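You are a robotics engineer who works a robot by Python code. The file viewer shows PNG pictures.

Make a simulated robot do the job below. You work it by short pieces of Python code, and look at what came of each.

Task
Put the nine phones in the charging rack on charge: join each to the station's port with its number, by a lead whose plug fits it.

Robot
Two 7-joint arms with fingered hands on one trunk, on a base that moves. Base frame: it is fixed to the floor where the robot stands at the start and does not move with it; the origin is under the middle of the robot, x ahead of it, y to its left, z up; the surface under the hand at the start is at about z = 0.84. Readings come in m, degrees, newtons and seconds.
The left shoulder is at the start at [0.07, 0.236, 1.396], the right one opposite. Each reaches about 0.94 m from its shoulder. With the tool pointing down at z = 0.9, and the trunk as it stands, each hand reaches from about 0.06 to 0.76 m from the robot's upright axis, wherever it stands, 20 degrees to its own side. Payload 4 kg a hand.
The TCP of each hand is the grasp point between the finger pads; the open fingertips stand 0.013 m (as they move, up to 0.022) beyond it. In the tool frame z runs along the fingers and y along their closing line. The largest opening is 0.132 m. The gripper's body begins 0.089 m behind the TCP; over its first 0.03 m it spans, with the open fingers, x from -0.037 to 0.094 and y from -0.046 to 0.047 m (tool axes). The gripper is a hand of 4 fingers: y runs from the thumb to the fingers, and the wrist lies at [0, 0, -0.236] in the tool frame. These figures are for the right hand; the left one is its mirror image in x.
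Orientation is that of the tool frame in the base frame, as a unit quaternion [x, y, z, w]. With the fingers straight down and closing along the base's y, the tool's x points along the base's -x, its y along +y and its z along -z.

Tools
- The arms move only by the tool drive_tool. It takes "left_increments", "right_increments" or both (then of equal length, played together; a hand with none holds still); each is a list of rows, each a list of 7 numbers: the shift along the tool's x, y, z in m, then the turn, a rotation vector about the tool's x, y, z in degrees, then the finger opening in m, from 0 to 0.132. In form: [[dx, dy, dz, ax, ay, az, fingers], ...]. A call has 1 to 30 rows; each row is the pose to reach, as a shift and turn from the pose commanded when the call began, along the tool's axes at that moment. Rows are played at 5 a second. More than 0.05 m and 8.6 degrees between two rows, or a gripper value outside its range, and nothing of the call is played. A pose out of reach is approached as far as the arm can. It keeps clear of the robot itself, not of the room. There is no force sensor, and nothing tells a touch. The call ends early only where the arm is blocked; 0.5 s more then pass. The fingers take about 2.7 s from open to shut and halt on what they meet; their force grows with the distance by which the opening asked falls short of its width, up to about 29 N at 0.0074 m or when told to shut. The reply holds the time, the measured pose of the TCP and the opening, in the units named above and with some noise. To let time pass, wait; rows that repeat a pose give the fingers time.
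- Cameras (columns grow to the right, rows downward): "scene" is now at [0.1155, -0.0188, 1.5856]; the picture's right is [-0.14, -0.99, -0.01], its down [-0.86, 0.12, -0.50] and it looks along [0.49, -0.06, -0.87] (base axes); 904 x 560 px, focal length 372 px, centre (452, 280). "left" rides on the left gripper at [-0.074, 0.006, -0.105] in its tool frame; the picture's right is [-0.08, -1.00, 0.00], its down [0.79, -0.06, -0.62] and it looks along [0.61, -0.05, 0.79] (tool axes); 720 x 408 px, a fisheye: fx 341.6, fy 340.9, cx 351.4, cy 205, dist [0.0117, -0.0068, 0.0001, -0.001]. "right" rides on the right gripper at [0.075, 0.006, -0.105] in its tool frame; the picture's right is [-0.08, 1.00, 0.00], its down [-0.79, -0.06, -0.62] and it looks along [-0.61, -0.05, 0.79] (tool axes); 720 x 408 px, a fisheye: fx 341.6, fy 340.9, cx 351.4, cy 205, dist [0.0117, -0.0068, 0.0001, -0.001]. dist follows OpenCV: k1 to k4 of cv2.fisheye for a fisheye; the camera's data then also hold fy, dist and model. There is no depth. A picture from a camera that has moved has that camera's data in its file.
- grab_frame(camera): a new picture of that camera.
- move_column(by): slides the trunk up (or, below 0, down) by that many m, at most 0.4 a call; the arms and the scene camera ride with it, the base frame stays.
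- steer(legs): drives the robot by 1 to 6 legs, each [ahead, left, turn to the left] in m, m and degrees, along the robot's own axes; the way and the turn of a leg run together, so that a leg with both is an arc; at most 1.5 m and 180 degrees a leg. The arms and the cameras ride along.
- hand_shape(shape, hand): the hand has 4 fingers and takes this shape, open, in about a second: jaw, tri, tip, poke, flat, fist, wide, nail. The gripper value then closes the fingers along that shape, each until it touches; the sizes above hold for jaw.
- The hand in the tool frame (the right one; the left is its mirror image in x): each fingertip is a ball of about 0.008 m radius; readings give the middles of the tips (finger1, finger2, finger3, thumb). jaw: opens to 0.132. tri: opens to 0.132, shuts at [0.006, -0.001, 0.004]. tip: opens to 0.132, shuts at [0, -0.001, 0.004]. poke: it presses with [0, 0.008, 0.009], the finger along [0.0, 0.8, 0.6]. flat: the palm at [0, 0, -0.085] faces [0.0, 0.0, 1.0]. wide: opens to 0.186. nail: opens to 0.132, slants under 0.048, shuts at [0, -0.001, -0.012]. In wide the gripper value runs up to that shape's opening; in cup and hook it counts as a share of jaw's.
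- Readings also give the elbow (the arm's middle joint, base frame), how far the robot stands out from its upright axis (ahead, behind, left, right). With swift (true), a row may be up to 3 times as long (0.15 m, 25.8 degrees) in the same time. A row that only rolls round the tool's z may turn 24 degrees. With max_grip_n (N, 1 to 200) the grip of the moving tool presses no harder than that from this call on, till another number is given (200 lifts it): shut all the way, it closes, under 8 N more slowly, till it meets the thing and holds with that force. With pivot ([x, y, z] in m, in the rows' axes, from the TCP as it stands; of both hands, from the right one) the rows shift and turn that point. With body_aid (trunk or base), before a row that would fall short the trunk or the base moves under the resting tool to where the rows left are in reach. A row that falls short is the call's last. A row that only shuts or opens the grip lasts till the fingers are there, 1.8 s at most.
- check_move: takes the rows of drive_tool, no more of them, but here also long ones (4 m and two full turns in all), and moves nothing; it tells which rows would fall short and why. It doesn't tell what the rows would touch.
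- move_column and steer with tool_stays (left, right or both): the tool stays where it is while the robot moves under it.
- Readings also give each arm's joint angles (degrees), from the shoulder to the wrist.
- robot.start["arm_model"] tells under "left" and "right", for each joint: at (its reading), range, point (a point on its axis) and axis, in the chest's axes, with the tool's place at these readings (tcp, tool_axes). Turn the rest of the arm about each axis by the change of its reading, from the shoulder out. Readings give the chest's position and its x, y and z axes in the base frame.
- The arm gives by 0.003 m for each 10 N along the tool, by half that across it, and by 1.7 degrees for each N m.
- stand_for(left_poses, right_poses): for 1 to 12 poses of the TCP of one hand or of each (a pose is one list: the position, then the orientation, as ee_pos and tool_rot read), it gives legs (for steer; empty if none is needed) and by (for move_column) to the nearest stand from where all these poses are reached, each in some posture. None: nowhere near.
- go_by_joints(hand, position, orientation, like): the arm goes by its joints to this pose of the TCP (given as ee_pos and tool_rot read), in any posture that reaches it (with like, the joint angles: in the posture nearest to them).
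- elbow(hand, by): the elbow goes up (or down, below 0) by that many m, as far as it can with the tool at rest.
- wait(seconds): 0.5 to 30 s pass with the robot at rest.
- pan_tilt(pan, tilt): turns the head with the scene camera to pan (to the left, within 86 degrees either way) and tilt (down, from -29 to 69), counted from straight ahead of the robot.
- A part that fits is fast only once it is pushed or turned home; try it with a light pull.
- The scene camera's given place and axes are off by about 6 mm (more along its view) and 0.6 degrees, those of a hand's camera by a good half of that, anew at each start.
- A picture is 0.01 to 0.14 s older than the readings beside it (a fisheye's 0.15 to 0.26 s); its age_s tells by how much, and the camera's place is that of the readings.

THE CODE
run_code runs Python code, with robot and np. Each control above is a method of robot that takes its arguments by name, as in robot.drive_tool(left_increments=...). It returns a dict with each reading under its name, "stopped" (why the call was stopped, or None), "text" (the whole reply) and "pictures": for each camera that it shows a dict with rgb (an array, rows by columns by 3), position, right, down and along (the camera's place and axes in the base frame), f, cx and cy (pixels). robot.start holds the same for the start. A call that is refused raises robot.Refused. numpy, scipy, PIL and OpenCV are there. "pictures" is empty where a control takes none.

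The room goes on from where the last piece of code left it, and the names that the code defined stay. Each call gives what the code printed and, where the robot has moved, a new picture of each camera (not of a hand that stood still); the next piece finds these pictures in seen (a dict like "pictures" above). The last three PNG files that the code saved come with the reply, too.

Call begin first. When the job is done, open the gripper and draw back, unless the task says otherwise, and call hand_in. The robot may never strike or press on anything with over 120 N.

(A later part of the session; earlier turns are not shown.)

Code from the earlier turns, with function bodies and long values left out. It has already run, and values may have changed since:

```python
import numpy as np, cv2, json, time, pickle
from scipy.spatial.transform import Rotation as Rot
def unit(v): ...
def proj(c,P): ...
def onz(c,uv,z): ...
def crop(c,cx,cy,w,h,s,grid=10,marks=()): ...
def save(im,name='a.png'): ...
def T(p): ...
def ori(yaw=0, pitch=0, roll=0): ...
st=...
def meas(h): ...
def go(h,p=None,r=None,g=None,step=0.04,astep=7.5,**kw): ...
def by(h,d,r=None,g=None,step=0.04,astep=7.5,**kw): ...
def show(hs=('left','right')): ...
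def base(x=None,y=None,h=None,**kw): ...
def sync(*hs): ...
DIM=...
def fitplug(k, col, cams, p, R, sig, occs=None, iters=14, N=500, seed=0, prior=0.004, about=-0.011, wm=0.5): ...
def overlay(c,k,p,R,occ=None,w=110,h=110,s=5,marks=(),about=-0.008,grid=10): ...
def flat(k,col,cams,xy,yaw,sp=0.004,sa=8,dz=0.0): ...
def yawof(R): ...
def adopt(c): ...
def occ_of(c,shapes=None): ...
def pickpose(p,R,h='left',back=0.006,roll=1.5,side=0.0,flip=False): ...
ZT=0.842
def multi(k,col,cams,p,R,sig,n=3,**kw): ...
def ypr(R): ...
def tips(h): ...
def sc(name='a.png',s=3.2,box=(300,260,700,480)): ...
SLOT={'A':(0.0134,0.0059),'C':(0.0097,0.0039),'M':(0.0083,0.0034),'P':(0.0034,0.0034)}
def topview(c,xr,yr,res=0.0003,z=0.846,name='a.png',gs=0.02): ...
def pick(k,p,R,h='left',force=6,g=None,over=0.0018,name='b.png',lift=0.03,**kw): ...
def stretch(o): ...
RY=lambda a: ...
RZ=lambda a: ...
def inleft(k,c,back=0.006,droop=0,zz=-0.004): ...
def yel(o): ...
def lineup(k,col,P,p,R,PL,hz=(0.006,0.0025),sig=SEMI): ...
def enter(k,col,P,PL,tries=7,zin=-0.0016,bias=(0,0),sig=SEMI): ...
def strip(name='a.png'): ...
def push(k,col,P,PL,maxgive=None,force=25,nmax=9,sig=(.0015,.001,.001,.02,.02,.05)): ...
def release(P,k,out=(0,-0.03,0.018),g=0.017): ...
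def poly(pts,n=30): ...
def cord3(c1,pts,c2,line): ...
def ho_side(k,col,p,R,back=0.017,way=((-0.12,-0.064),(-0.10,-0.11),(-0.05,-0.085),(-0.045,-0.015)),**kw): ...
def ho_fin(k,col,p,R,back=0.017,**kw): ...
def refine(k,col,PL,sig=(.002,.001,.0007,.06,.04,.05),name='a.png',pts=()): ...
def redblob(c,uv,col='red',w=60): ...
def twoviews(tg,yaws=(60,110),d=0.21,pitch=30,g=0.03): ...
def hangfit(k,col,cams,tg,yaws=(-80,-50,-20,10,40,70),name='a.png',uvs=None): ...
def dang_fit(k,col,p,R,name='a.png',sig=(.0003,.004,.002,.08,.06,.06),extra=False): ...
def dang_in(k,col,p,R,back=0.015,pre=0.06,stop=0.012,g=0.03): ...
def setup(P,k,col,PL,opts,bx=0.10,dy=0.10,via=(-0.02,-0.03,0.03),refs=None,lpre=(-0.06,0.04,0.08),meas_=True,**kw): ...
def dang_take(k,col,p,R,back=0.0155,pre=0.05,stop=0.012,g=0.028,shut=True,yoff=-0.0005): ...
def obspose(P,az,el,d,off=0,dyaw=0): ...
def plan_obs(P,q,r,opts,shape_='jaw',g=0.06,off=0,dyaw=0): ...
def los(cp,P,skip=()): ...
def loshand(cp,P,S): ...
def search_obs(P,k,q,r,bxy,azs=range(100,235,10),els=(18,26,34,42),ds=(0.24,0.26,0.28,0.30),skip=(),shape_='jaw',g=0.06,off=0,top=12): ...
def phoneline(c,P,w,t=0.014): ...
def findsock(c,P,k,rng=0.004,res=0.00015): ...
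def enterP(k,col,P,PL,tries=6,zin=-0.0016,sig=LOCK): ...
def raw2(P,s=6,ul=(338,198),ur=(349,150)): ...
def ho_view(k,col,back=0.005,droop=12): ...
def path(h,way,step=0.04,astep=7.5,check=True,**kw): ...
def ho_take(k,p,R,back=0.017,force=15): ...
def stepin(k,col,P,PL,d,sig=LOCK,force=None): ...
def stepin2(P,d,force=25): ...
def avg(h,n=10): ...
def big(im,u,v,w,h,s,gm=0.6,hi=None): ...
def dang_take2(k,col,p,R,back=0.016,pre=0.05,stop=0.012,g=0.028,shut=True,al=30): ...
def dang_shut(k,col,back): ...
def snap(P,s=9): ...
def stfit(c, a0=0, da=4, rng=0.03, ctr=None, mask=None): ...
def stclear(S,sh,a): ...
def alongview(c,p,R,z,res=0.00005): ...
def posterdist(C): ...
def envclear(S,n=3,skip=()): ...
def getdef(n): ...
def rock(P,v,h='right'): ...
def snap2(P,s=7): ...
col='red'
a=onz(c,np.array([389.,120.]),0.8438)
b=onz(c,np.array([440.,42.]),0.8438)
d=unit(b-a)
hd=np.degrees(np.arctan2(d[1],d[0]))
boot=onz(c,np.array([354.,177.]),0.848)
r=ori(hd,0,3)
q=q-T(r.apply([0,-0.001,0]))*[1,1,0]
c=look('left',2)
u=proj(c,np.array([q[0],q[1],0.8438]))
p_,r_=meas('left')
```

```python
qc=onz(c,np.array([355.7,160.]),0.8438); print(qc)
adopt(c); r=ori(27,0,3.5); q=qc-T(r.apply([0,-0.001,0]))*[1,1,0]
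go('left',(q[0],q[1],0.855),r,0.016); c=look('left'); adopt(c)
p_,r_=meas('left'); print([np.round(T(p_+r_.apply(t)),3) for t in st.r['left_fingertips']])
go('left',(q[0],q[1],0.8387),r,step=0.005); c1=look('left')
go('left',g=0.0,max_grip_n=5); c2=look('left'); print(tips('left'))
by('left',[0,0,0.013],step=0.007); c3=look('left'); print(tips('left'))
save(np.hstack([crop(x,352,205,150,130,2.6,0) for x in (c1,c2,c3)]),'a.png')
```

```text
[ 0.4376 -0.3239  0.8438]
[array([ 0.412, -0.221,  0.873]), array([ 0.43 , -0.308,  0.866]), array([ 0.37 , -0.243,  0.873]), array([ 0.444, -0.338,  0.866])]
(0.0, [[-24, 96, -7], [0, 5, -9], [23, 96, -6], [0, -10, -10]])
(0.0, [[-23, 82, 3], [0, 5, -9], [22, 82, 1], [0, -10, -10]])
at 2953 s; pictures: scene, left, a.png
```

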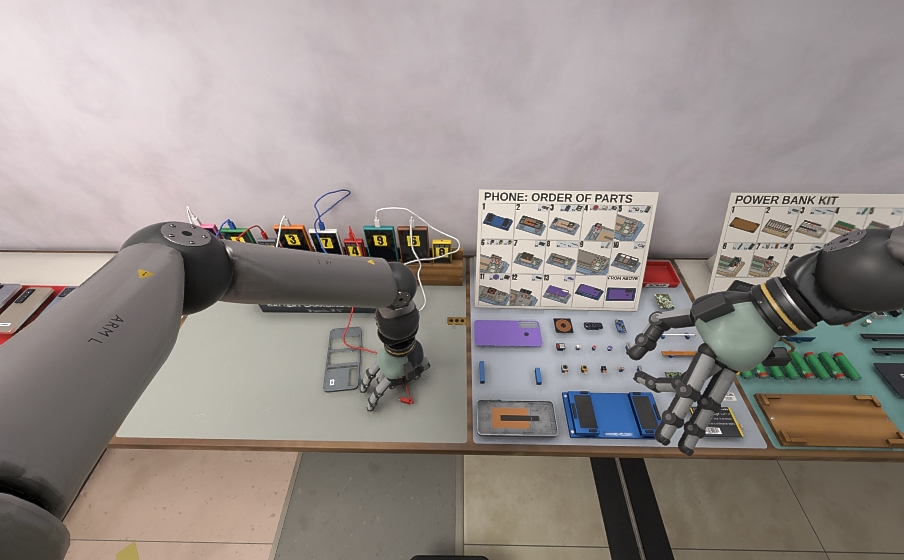

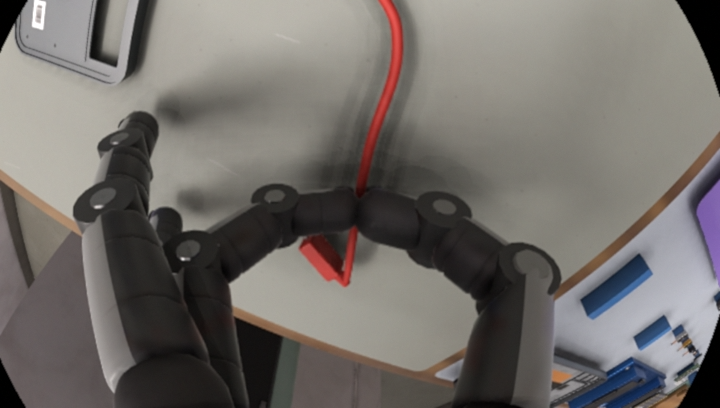

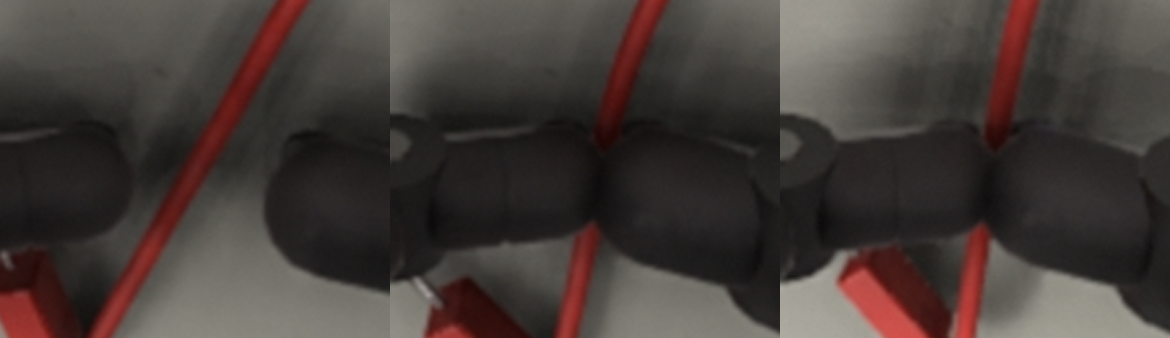

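```python
by('left',[0.03,-0.035,0.004],ori(20,0,3.5),step=0.008); c=look('left'); print(tips('left'))
sc('a.png',4,(300,280,520,440))
```

```text
(0.0, [[-23, 82, 3], [0, 5, -9], [22, 82, 1], [0, -10, -10]])
at 2956 s; pictures: scene, left, a.png
```

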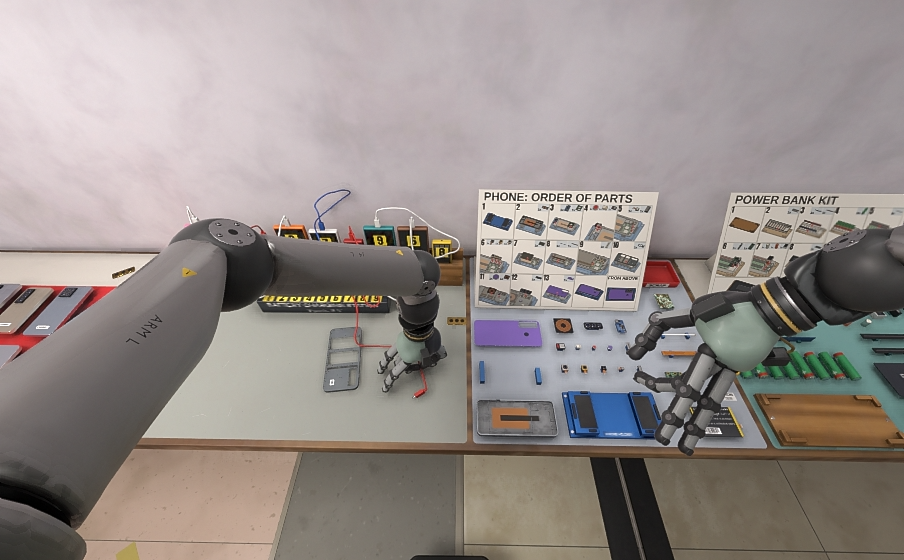

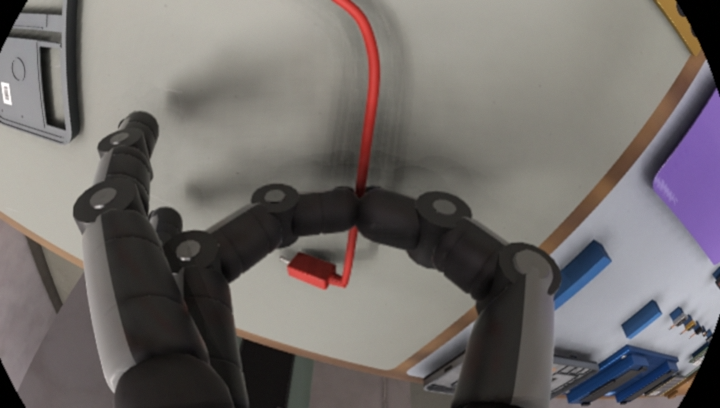

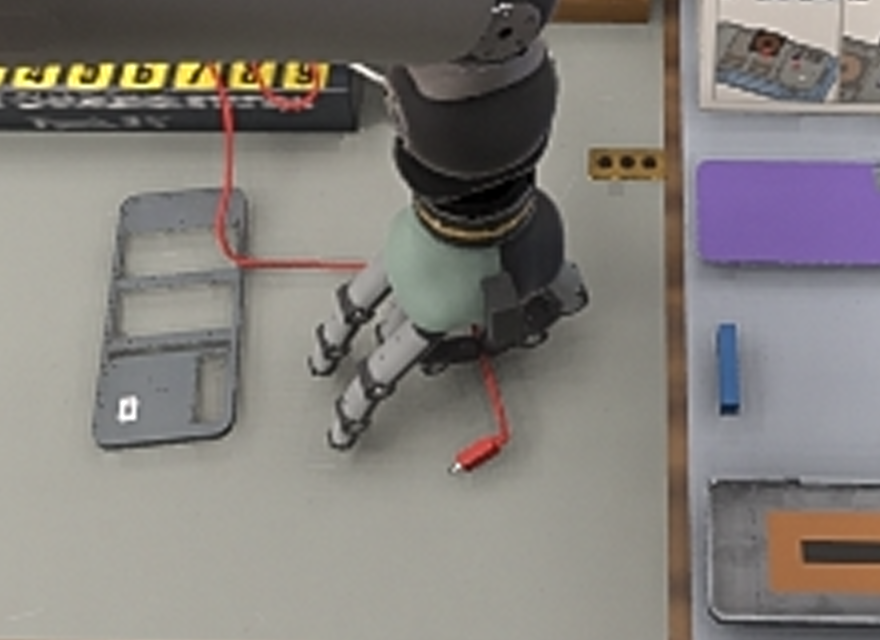

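```python
by('left',[0,0,-0.012],step=0.006); go('left',g=0.02); by('left',[0,0,0.04],step=0.015)
go('left',(0.415,-0.355,0.91),ori(70,0),0.03); c=look('left',3)
topview(c,(0.36,0.48),(-0.42,-0.30),res=0.0002)
```

```text
at 2961 s; pictures: scene, left, a.png
```

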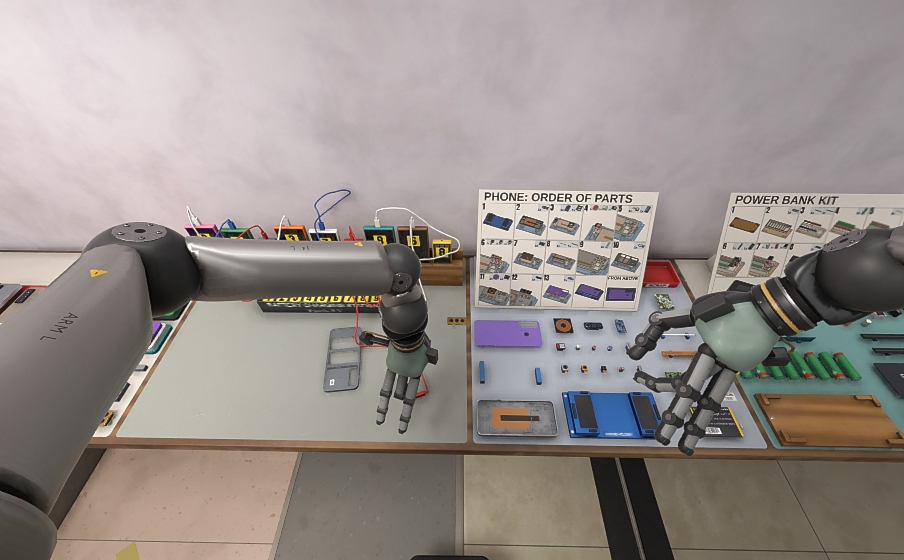

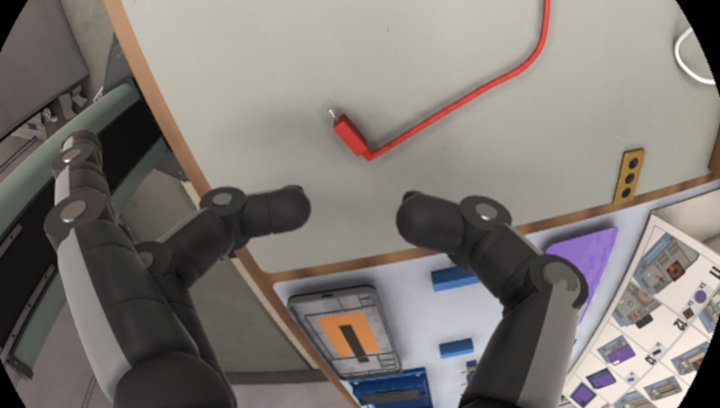

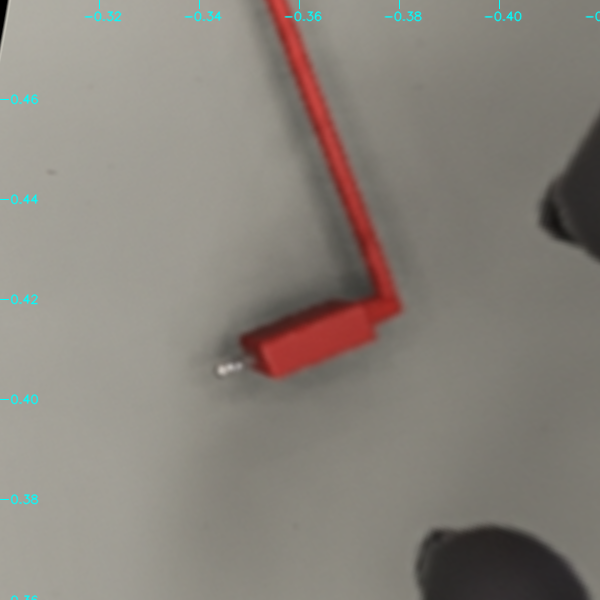

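```python
DIM['Q']=dict(DIM['P'],W=0.007,H=0.012); SLOT['Q']=SLOT['P']
print(getdef('samples')); print(getdef('edges') or '')
try:
    p,R,s=flat('Q',col,[c],(0.4115,-0.3615),110); print(p,yawof(R),s); save(overlay(c,'Q',p,R,None,w=120,h=100,s=6),'a.png')
except Exception as e: print('err',repr(e))
```

```text
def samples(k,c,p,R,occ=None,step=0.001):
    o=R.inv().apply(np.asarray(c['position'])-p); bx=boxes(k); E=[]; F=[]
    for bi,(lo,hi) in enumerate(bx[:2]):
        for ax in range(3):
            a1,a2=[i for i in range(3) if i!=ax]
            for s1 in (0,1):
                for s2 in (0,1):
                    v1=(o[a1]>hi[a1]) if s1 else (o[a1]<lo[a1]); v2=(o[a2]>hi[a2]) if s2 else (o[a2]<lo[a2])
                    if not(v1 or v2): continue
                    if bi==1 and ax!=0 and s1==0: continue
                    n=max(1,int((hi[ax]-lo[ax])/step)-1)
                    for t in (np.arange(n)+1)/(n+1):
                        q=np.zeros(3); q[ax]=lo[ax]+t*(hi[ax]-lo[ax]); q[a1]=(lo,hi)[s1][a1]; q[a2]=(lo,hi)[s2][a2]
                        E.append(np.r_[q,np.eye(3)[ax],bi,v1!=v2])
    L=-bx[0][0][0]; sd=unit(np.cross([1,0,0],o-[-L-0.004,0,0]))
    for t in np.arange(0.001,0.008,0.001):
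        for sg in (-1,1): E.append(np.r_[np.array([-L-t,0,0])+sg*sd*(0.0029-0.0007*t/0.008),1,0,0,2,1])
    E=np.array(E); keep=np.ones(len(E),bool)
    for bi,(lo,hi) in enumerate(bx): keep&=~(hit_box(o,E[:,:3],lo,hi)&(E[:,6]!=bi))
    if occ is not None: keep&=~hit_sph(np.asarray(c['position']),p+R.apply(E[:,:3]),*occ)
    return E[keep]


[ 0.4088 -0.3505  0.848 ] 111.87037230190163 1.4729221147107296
at 2961 s; pictures: a.png
```

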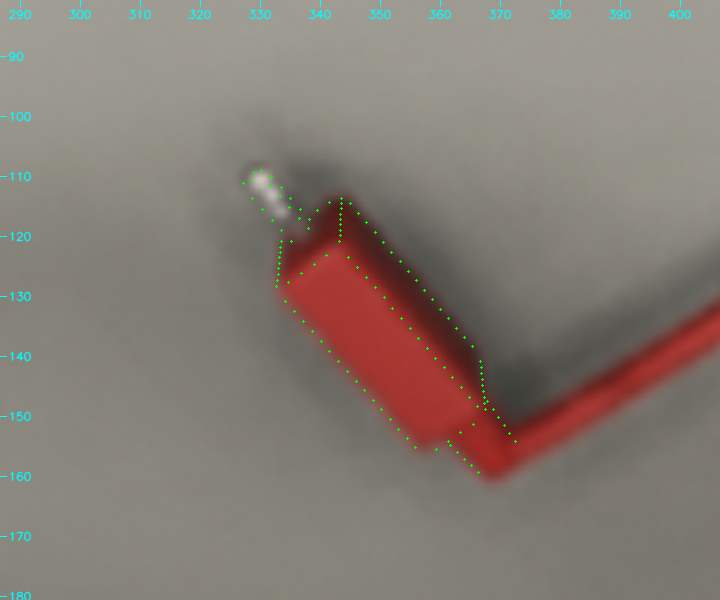

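```python
adopt(c); r=ori(yawof(R),0,3); n_=R.apply([0,1,0]); mid=p+R.apply([-0.0106,0,0])
go('left',(mid[0],mid[1],0.88),r,0.04); c=look('left',2); adopt(c)
p,R,s=max((fitplug('Q',col,[c],p,R,[.002,.002,1e-6,1e-6,1e-6,0.05],[occ_of(c)],seed=i,N=300) for i in range(2)),key=lambda t:t[2]); mid=p+R.apply([-0.0106,0,0]); print(p,s)
tp=np.array(st.r['left_fingertips'][1]); print(tp)
ball=mid+n_*0.0150; ball[2]=0.8530; q=ball-T(r.apply(tp)); print(q)
go('left',q+[0,0,0.012],r,step=0.01); go('left',q,r,step=0.005); ims=[look('left')]
for dx,dz in ((0.0035,0.0008),(0.004,0.0018),(0.004,0.0003),(0.003,0)):
    by('left',-n_*dx+[0,0,dz],step=0.002); ims.append(look('left'))
by('left',n_*0.003+[0,0,0.03],step=0.01); c=look('left',2); ims.append(c)
save(np.vstack([np.hstack([crop(x,330,190,130,110,3,0) for x in ims[i:i+3]]) for i in (0,3)]),'a.png')
```

```text
[ 0.4079 -0.351   0.848 ] 0.9596042078954448
[ 0.0002  0.028  -0.0112]
[ 0.4231 -0.3561  0.8403]
at 2972 s; pictures: scene, left, a.png
```

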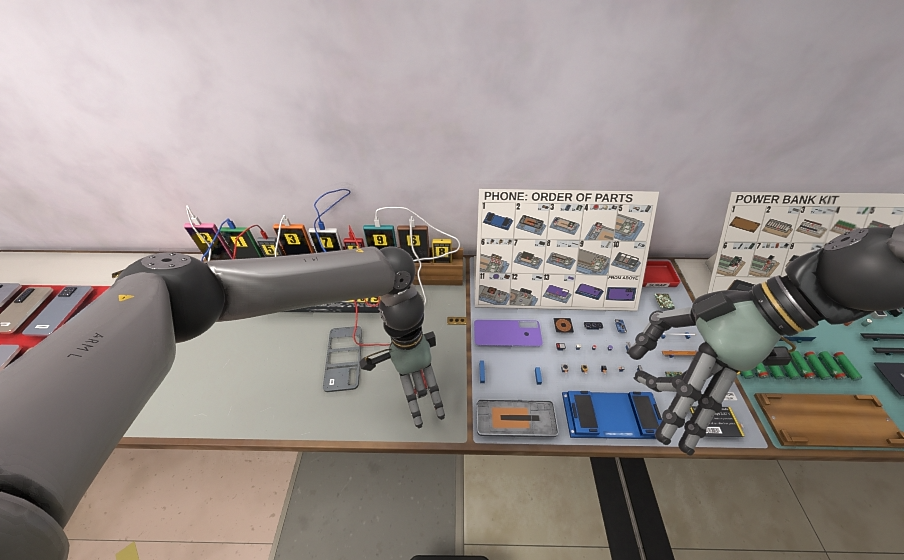

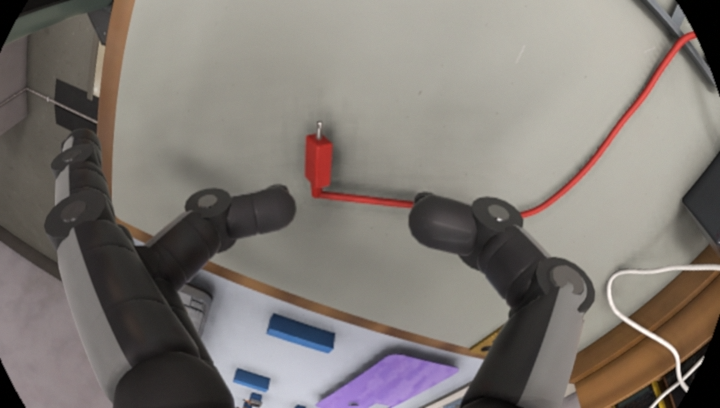

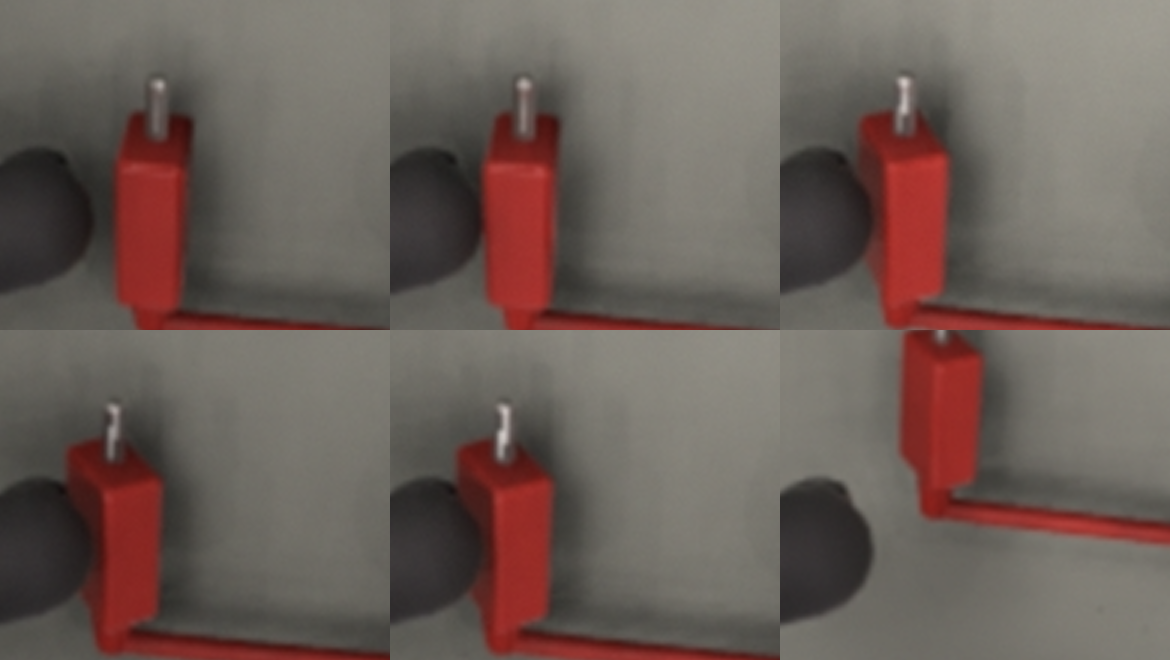

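```python
c=look('left',3); adopt(c)
best=None
for a in (20,35,50):
    R1=R*Rot.from_euler('x',a,degrees=True); p1=p-n_*0.009; p1[2]=ZT+0.006*np.cos(np.radians(a))+0.0035*np.sin(np.radians(a))
    o=fitplug('Q',col,[c],p1,R1,[.003,.003,.0005,0.2,0.02,0.06],[occ_of(c)],seed=1,N=400); print(a,o[0],ypr(o[1]),o[2])
    if best is None or o[2]>best[2]: best=o
save(overlay(c,'Q',best[0],best[1],None,w=120,h=100,s=6),'a.png')
```

```text
20 [ 0.4152 -0.3478  0.8486] [111.4   0.9  34.1] 1.5029190888177395
35 [ 0.4152 -0.3477  0.8488] [111.4   0.7  34.1] 1.5040433062890137
50 [ 0.4152 -0.3478  0.8486] [111.4   0.8  34.3] 1.500415117210741
at 2973 s; pictures: scene, a.png
```

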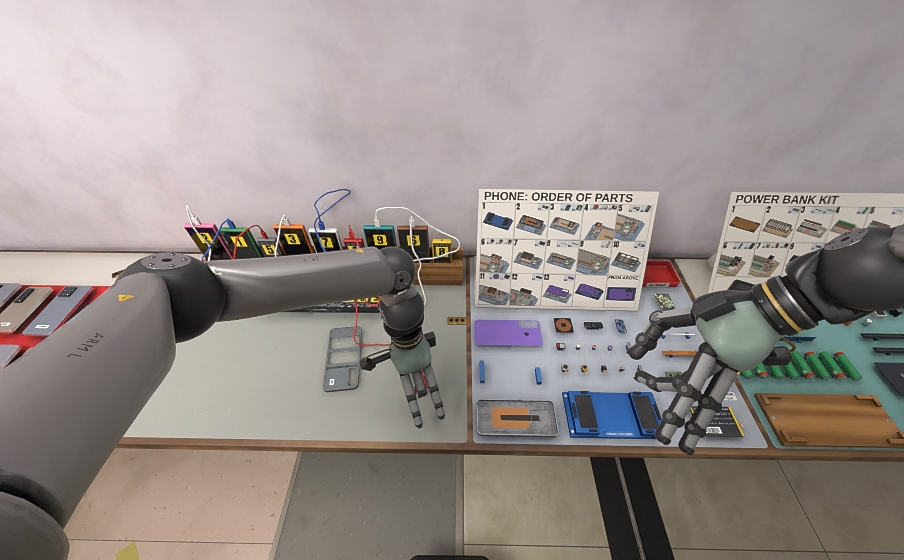

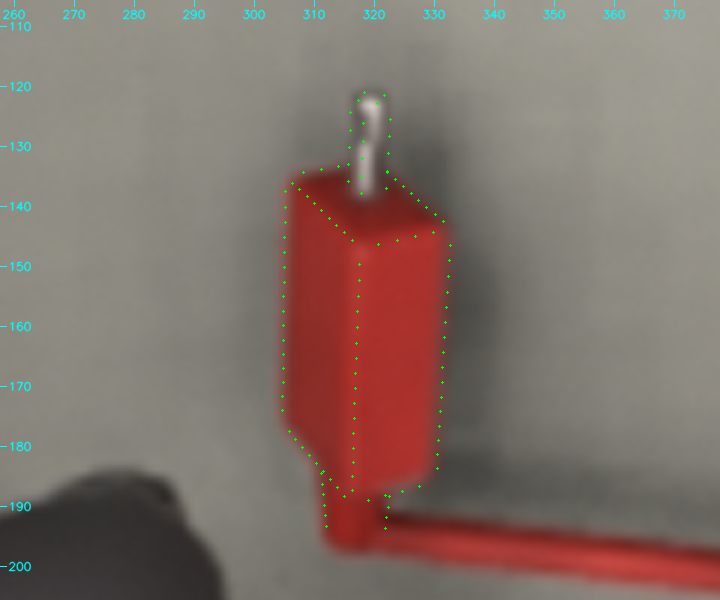

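```python
p1=best[0]; R=Rot.from_euler('z',111.4,degrees=True); n_=R.apply([0,1,0]); mid=p1+R.apply([-0.008,0,0]); r=ori(111.4,0,3)
tp=np.array(st.r['left_fingertips'][3]); ball=mid-n_*(0.0063+0.0095+0.003); ball[2]=0.8555; q=ball-T(r.apply(tp)); print(q,tp)
go('left',q+[0,0,0.025],r,step=0.01); go('left',q,r,step=0.006); ims=[look('left')]
for dx,dz in ((0.004,0.0),(0.002,0.0005),(0.002,0.0)):
    by('left',n_*dx+[0,0,dz],step=0.002); ims.append(look('left'))
by('left',-n_*0.004+[0,0,0.03],step=0.01); c=look('left',2); ims.append(c)
save(np.hstack([crop(x,385,180,110,130,2.4,0) for x in ims]),'a.png')
```

```text
[ 0.4084 -0.3583  0.8439] [ 0.0006 -0.0284 -0.0131]
at 2981 s; pictures: scene, left, a.png
```

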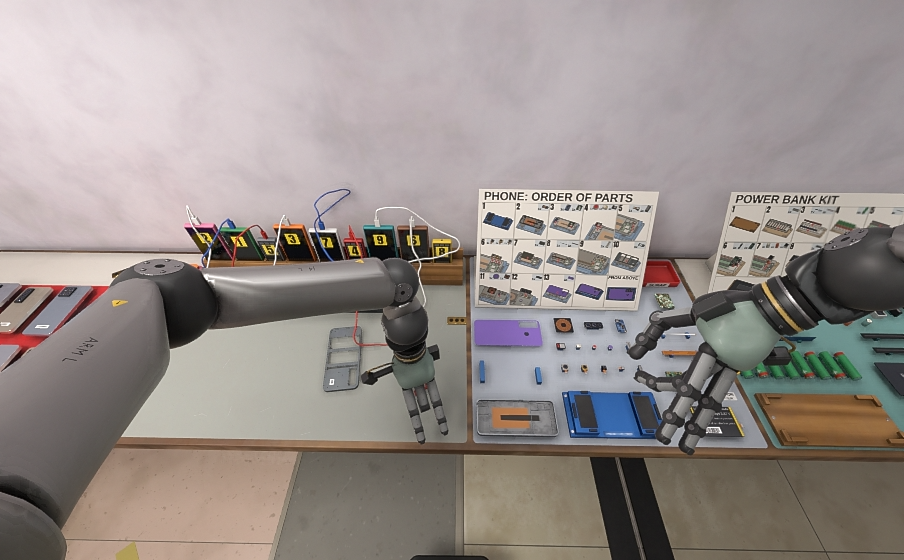

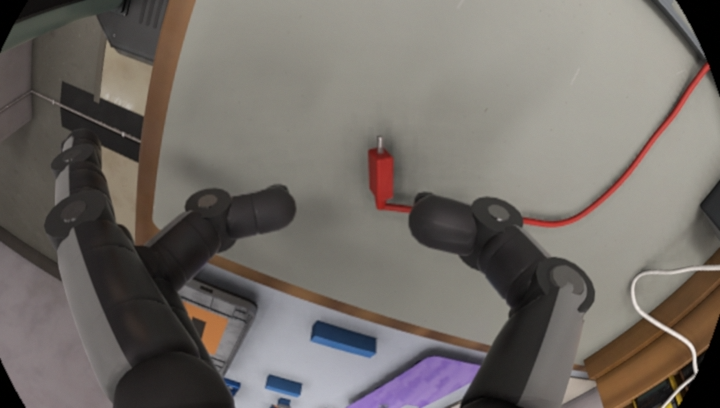

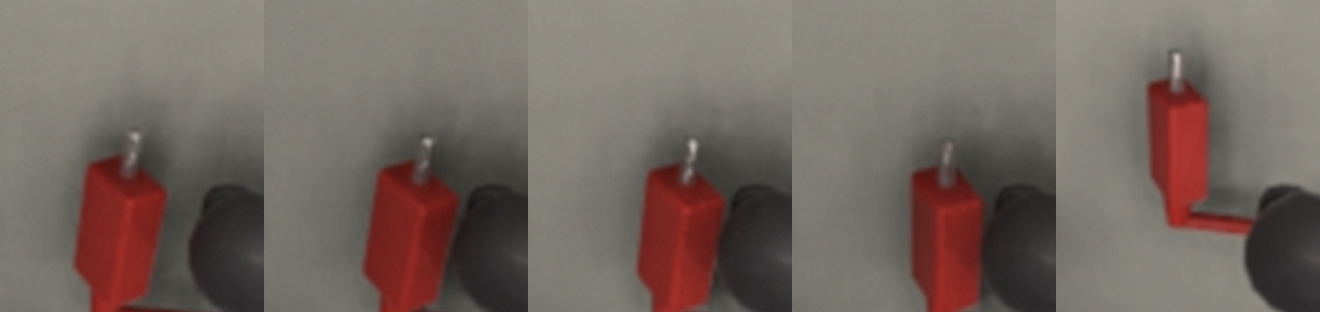

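```python
def leanfit(c,p0,yaw,angs=(10,30,55)):
    best=None
    for a in angs:
        R1=Rot.from_euler('z',yaw,degrees=True)*Rot.from_euler('x',a,degrees=True); p1=np.array(p0); p1[2]=ZT+0.006*abs(np.cos(np.radians(a)))+0.0035*abs(np.sin(np.radians(a)))
        o=fitplug('Q',col,[c],p1,R1,[.003,.003,.0005,0.2,0.02,0.08],[occ_of(c)],seed=1,N=400); print(a,o[0],ypr(o[1]),o[2])
        if best is None or o[2]>best[2]: best=o
    save(overlay(c,'Q',best[0],best[1],None,w=120,h=100,s=6),'a.png'); return best
c=look('left',3); adopt(c); best=leanfit(c,p1+n_*0.004,117)
```

```text
10 [ 0.4124 -0.3493  0.8481] [118.9  -0.   21.4] 1.5203523318714338
30 [ 0.4124 -0.3494  0.848 ] [118.9  -0.3  21.5] 1.5200277127617805
55 [ 0.4127 -0.35    0.8468] [118.9   0.3  22.2] 1.5054753099171034
at 2981 s; pictures: scene, a.png
```

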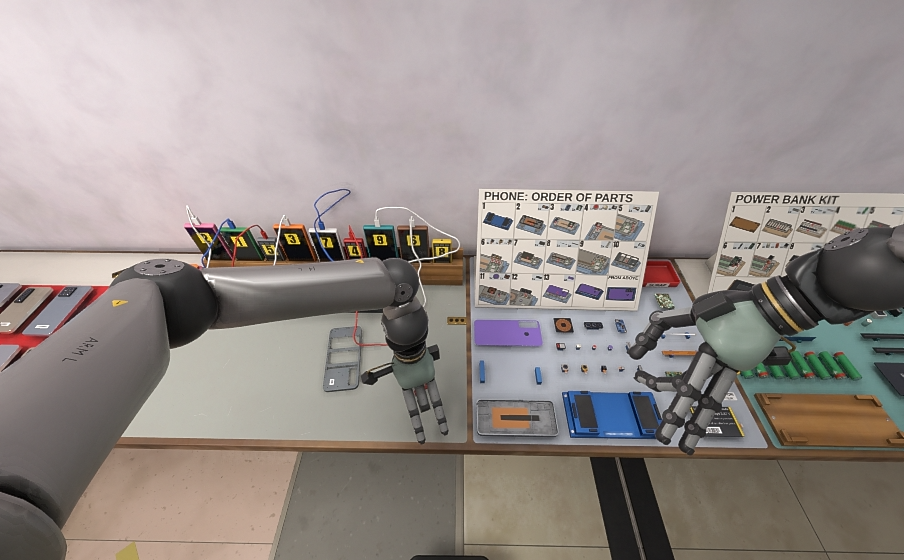

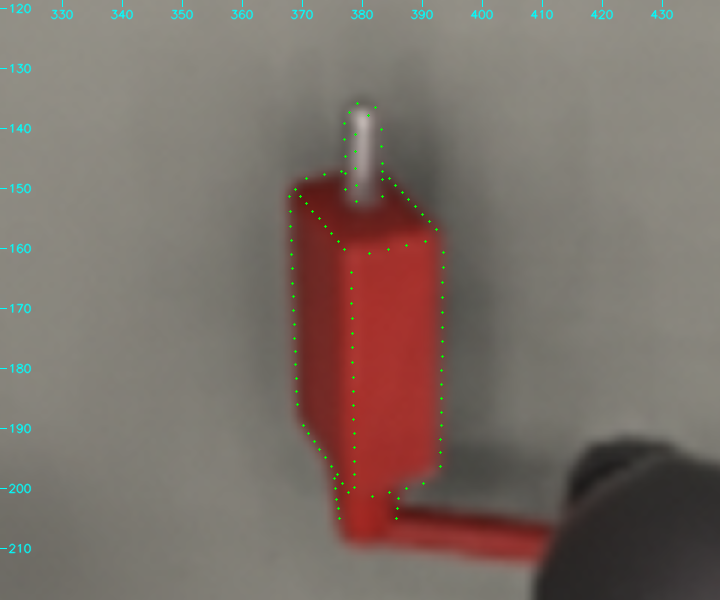

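```python
p1=best[0].copy(); R=Rot.from_euler('z',118.9,degrees=True); n_=R.apply([0,1,0]); piv=p1+R.apply([-0.0106,0,0])-n_*0.001; piv[2]=ZT; r=ori(118.9,0,3)
tp=np.array(st.r['left_fingertips'][1]); qq=lambda u,v: piv-n_*u/1000+[0,0,v/1000]-T(r.apply(tp))
go('left',qq(-9,40),r,step=0.01); c=look('left'); adopt(c); go('left',qq(-8.5,20.5),r,step=0.006); ims=[look('left')]
for u,v in ((-3,19.9),(1.6,18.9),(4.8,17.0),(7.4,15.2)):
    go('left',qq(u,v),r,step=0.003); ims.append(look('left'))
by('left',[0,0,0.03],step=0.01); c=look('left',2); ims.append(c)
save(np.vstack([np.hstack([crop(x,310,175,130,130,3,0) for x in ims[i:i+3]]) for i in (0,3)]),'a.png')
```

```text
at 2991 s; pictures: scene, left, a.png
```

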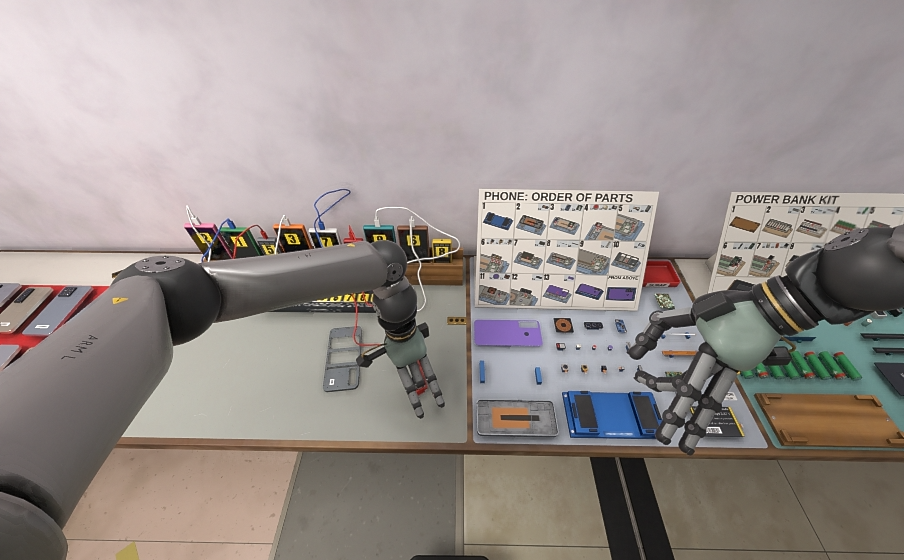

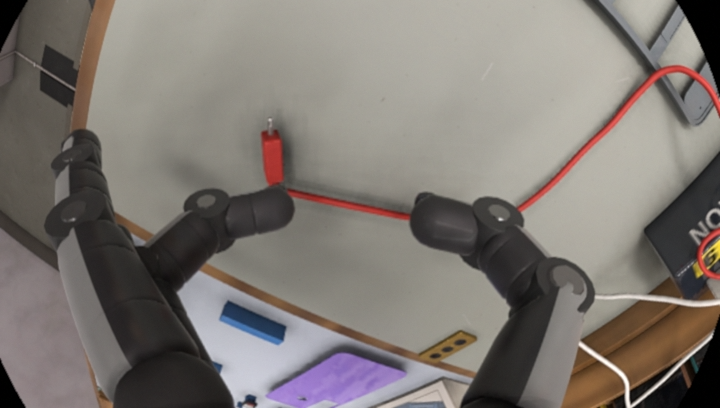

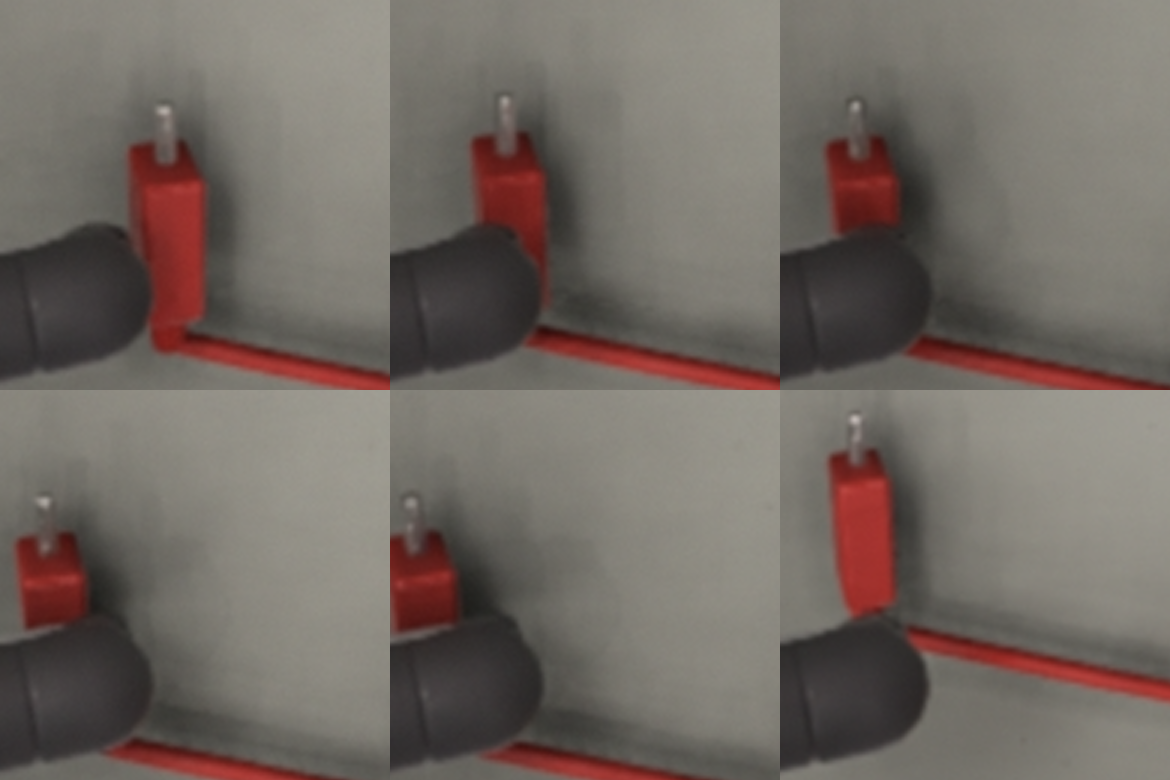

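```python
k='Q'
q,r=pickpose(p1,R,roll=3,back=0.0045); go('left',q+[0,0,0.875],r,0.018); c=look('left',3); adopt(c); best=leanfit(c,p1,119,angs=(0,15,25))
```

```text
0 [ 0.4128 -0.3504  0.8479] [119.4   1.   23.4] 1.5383669346197832
15 [ 0.4126 -0.3501  0.8485] [119.3   0.7  23.1] 1.551311479227384
25 [ 0.4125 -0.35    0.8487] [119.3   0.6  23. ] 1.5524251271744214
at 2992 s; pictures: scene, left, a.png
```

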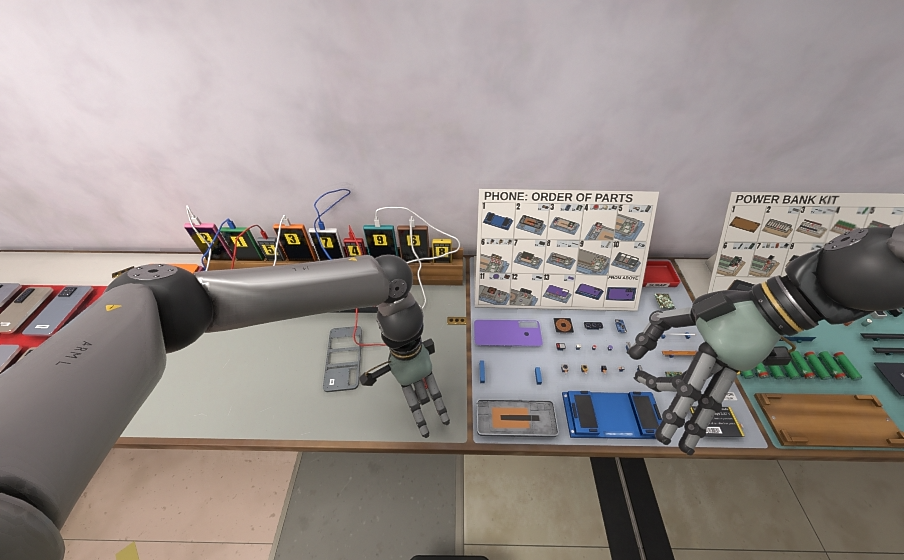

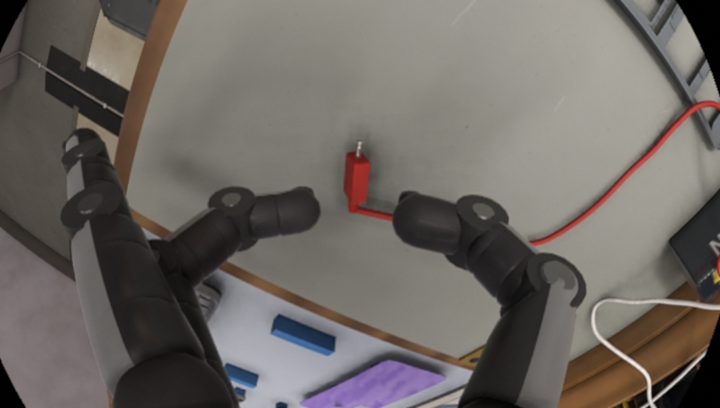

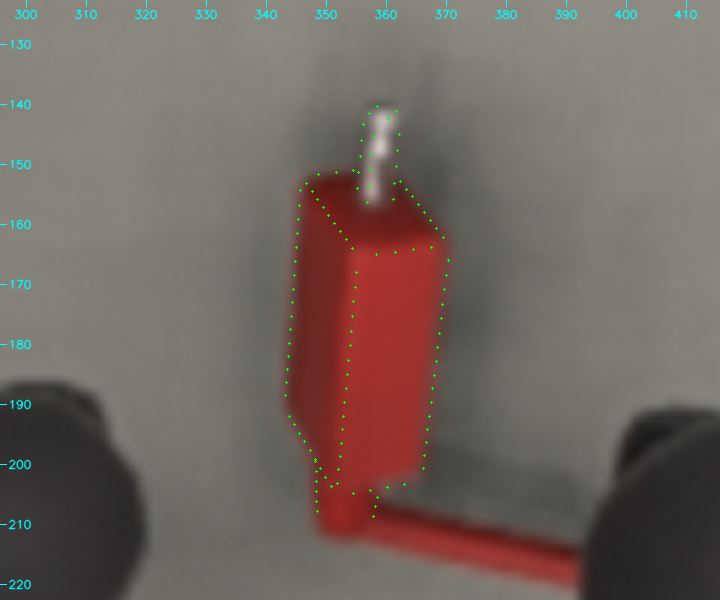

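```python
p=best[0].copy(); R=Rot.from_euler('z',119.3,degrees=True); st.c=c
go('left',g=0.021)
print(pick(k,p,R,roll=4,back=0.0045,over=0.0015,g=0.0,force=6))
```

```text
down [ 1.7 -2.8 -2.1] [ 0.4156 -0.3572  0.8364] (0.0214, [[-22, 101, -10], [0, 18, -11], [22, 102, -12], [1, -21, -13]])
shut (0.0047, [[-23, 92, -3], [0, 9, -11], [23, 90, -3], [0, -13, -12]])
lifted (0.0047, [[-23, 77, 4], [0, 9, -11], [23, 77, 4], [0, -13, -12]])
0.0047
at 3000 s; pictures: scene, left, b.png
```

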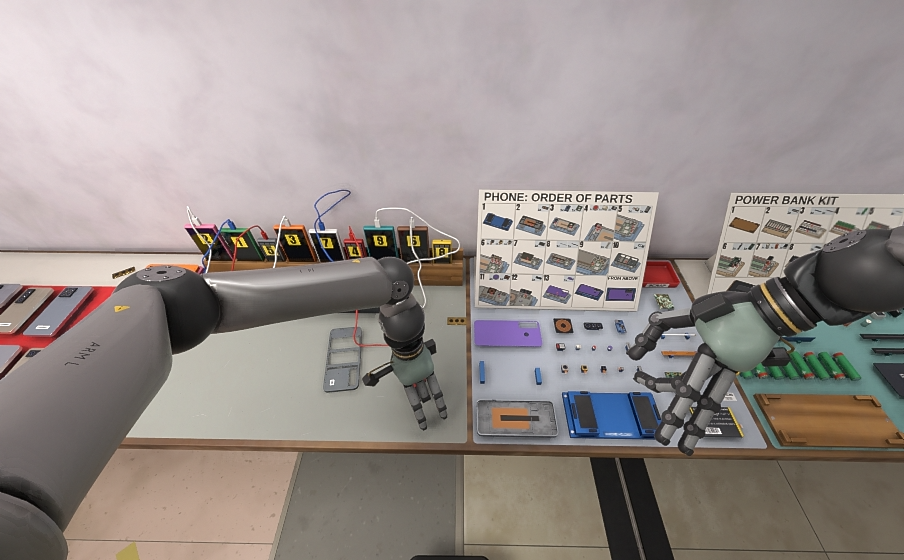

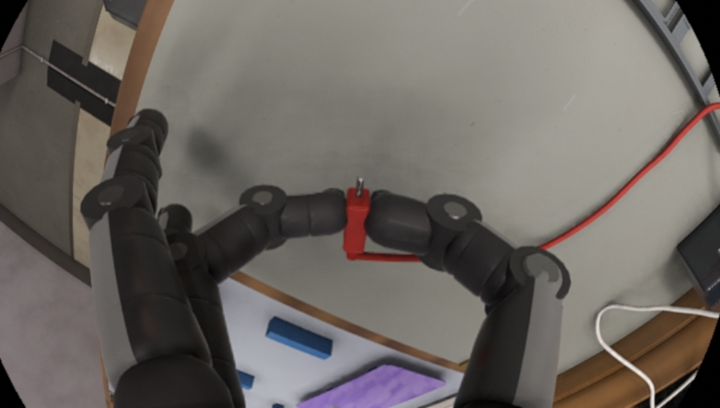

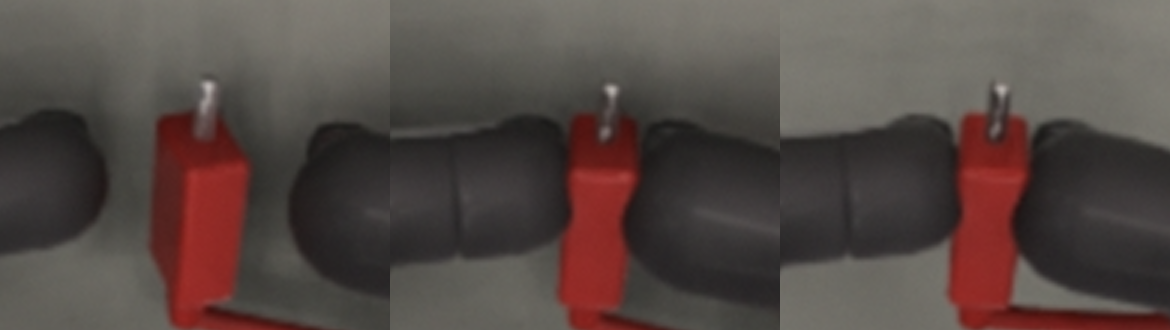

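```python
go('left',(0.45,-0.34,0.96),ori(110,0),step=0.015); print(tips('left'))
go('left',(0.49,-0.33,1.04),ori(80,0),step=0.015); print(tips('left'))
c=sc('a.png',3,(220,160,520,420))
```

```text
(0.0047, [[-22, 78, 4], [0, 9, -11], [23, 77, 4], [0, -13, -12]])
(0.0047, [[-22, 78, 4], [0, 9, -11], [23, 77, 4], [0, -13, -12]])
at 3004 s; pictures: scene, left, a.png
```

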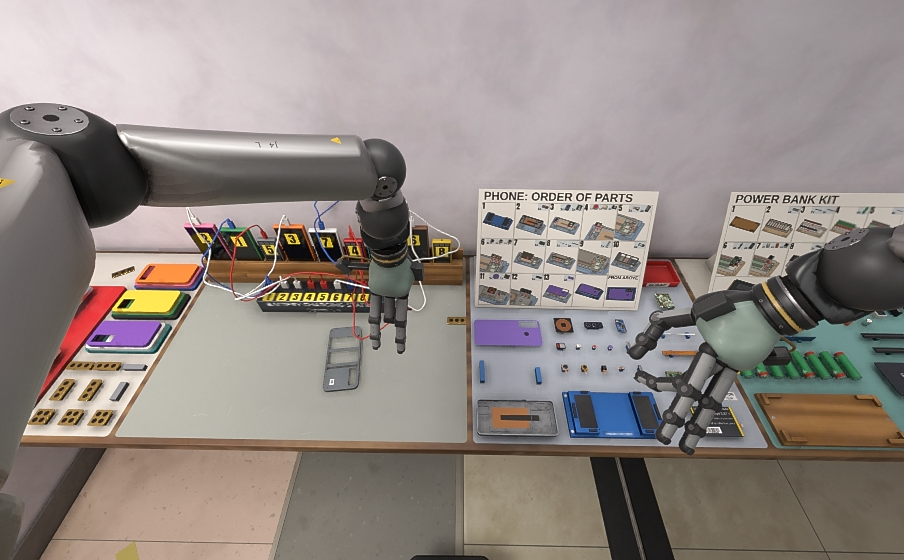

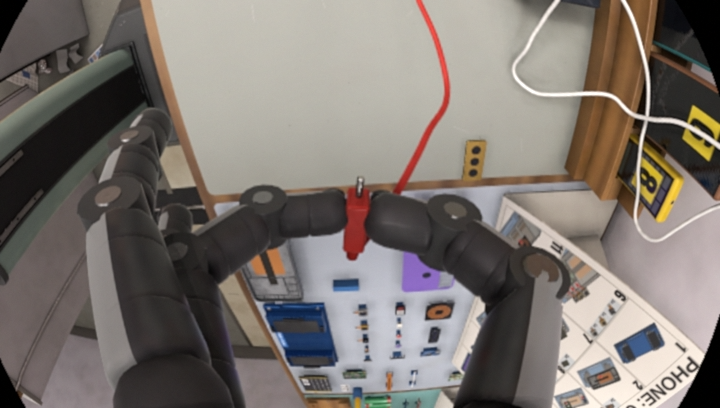

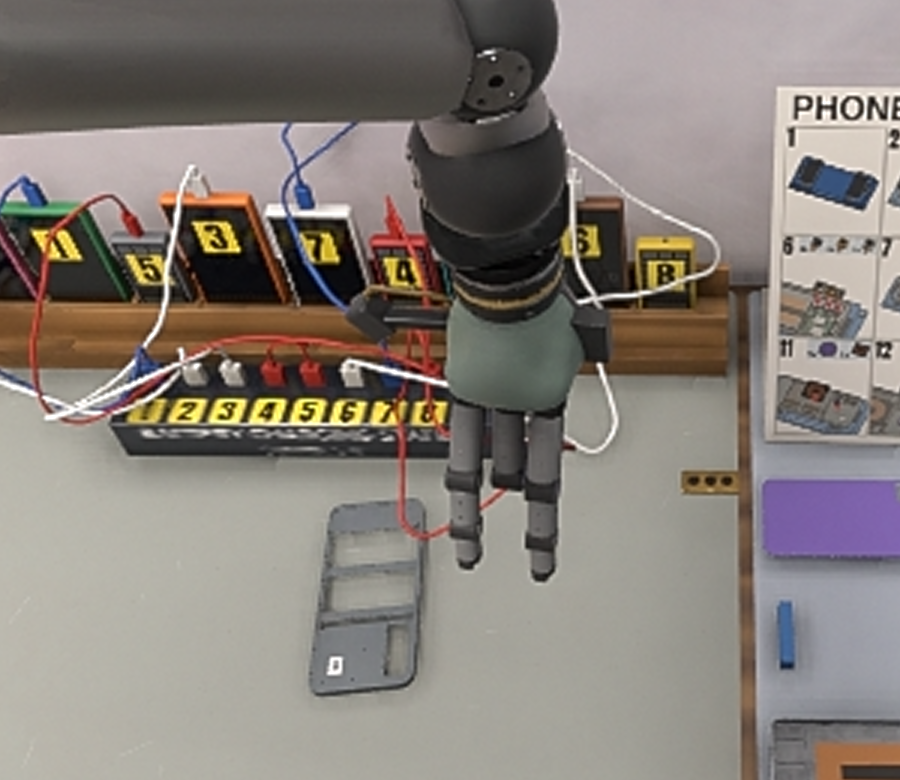

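```python
go('left',(0.50,-0.30,1.08),ori(38,0),step=0.015); print(tips('left'))
sync('right'); go('right',(0.38,-0.62,1.12),ori(85,35),0.036)
print(base(-0.02,-0.35,0,tool_stays='both')); sync('left'); sync('right')
cl=look('left',2); p,R=inleft(k,cl,0.0045,3,-0.011)
p,R,s=multi(k,col,[cl],p,R,(.002,.001,.001,.08,.10,.05),n=3,about=-0.006); print(np.round(cl['tr'].inv().apply(p-cl['tp'])*1000,1),ypr(R),s)
save(stretch(overlay(cl,k,p,R,occ_of(cl),w=120,h=120,s=6)),'a.png'); show()
```

```text
(0.0046, [[-22, 78, 4], [0, 9, -11], [23, 77, 4], [0, -13, -12]])
[-0.0209 -0.3527 -0.5   ]
[ -7.9  -1.6 -11. ] [36.7  7.9  0.1] 0.9166964960210041
left T [ 0.5035 -0.3017  1.0786] err mm [-0.4 -0.4  0.2] deg [ 0. -0.  0.] gap 0.0046 J [103.8, 16.1, -113.0, 95.8, -69.4, 11.5, -62.5] elb [ 0.39 -0.05  1.48]
right T [ 0.3827 -0.618   1.1203] err mm [ 0.9 -1.2  0.7] deg [ 0.1 -0.  -0.1] gap 0.0364 J [107.9, 84.6, -114.8, 125.3, -57.2, 21.4, -40.9] elb [ 0.11 -0.93  1.42]
at 3010 s; pictures: scene, right, left, a.png
```

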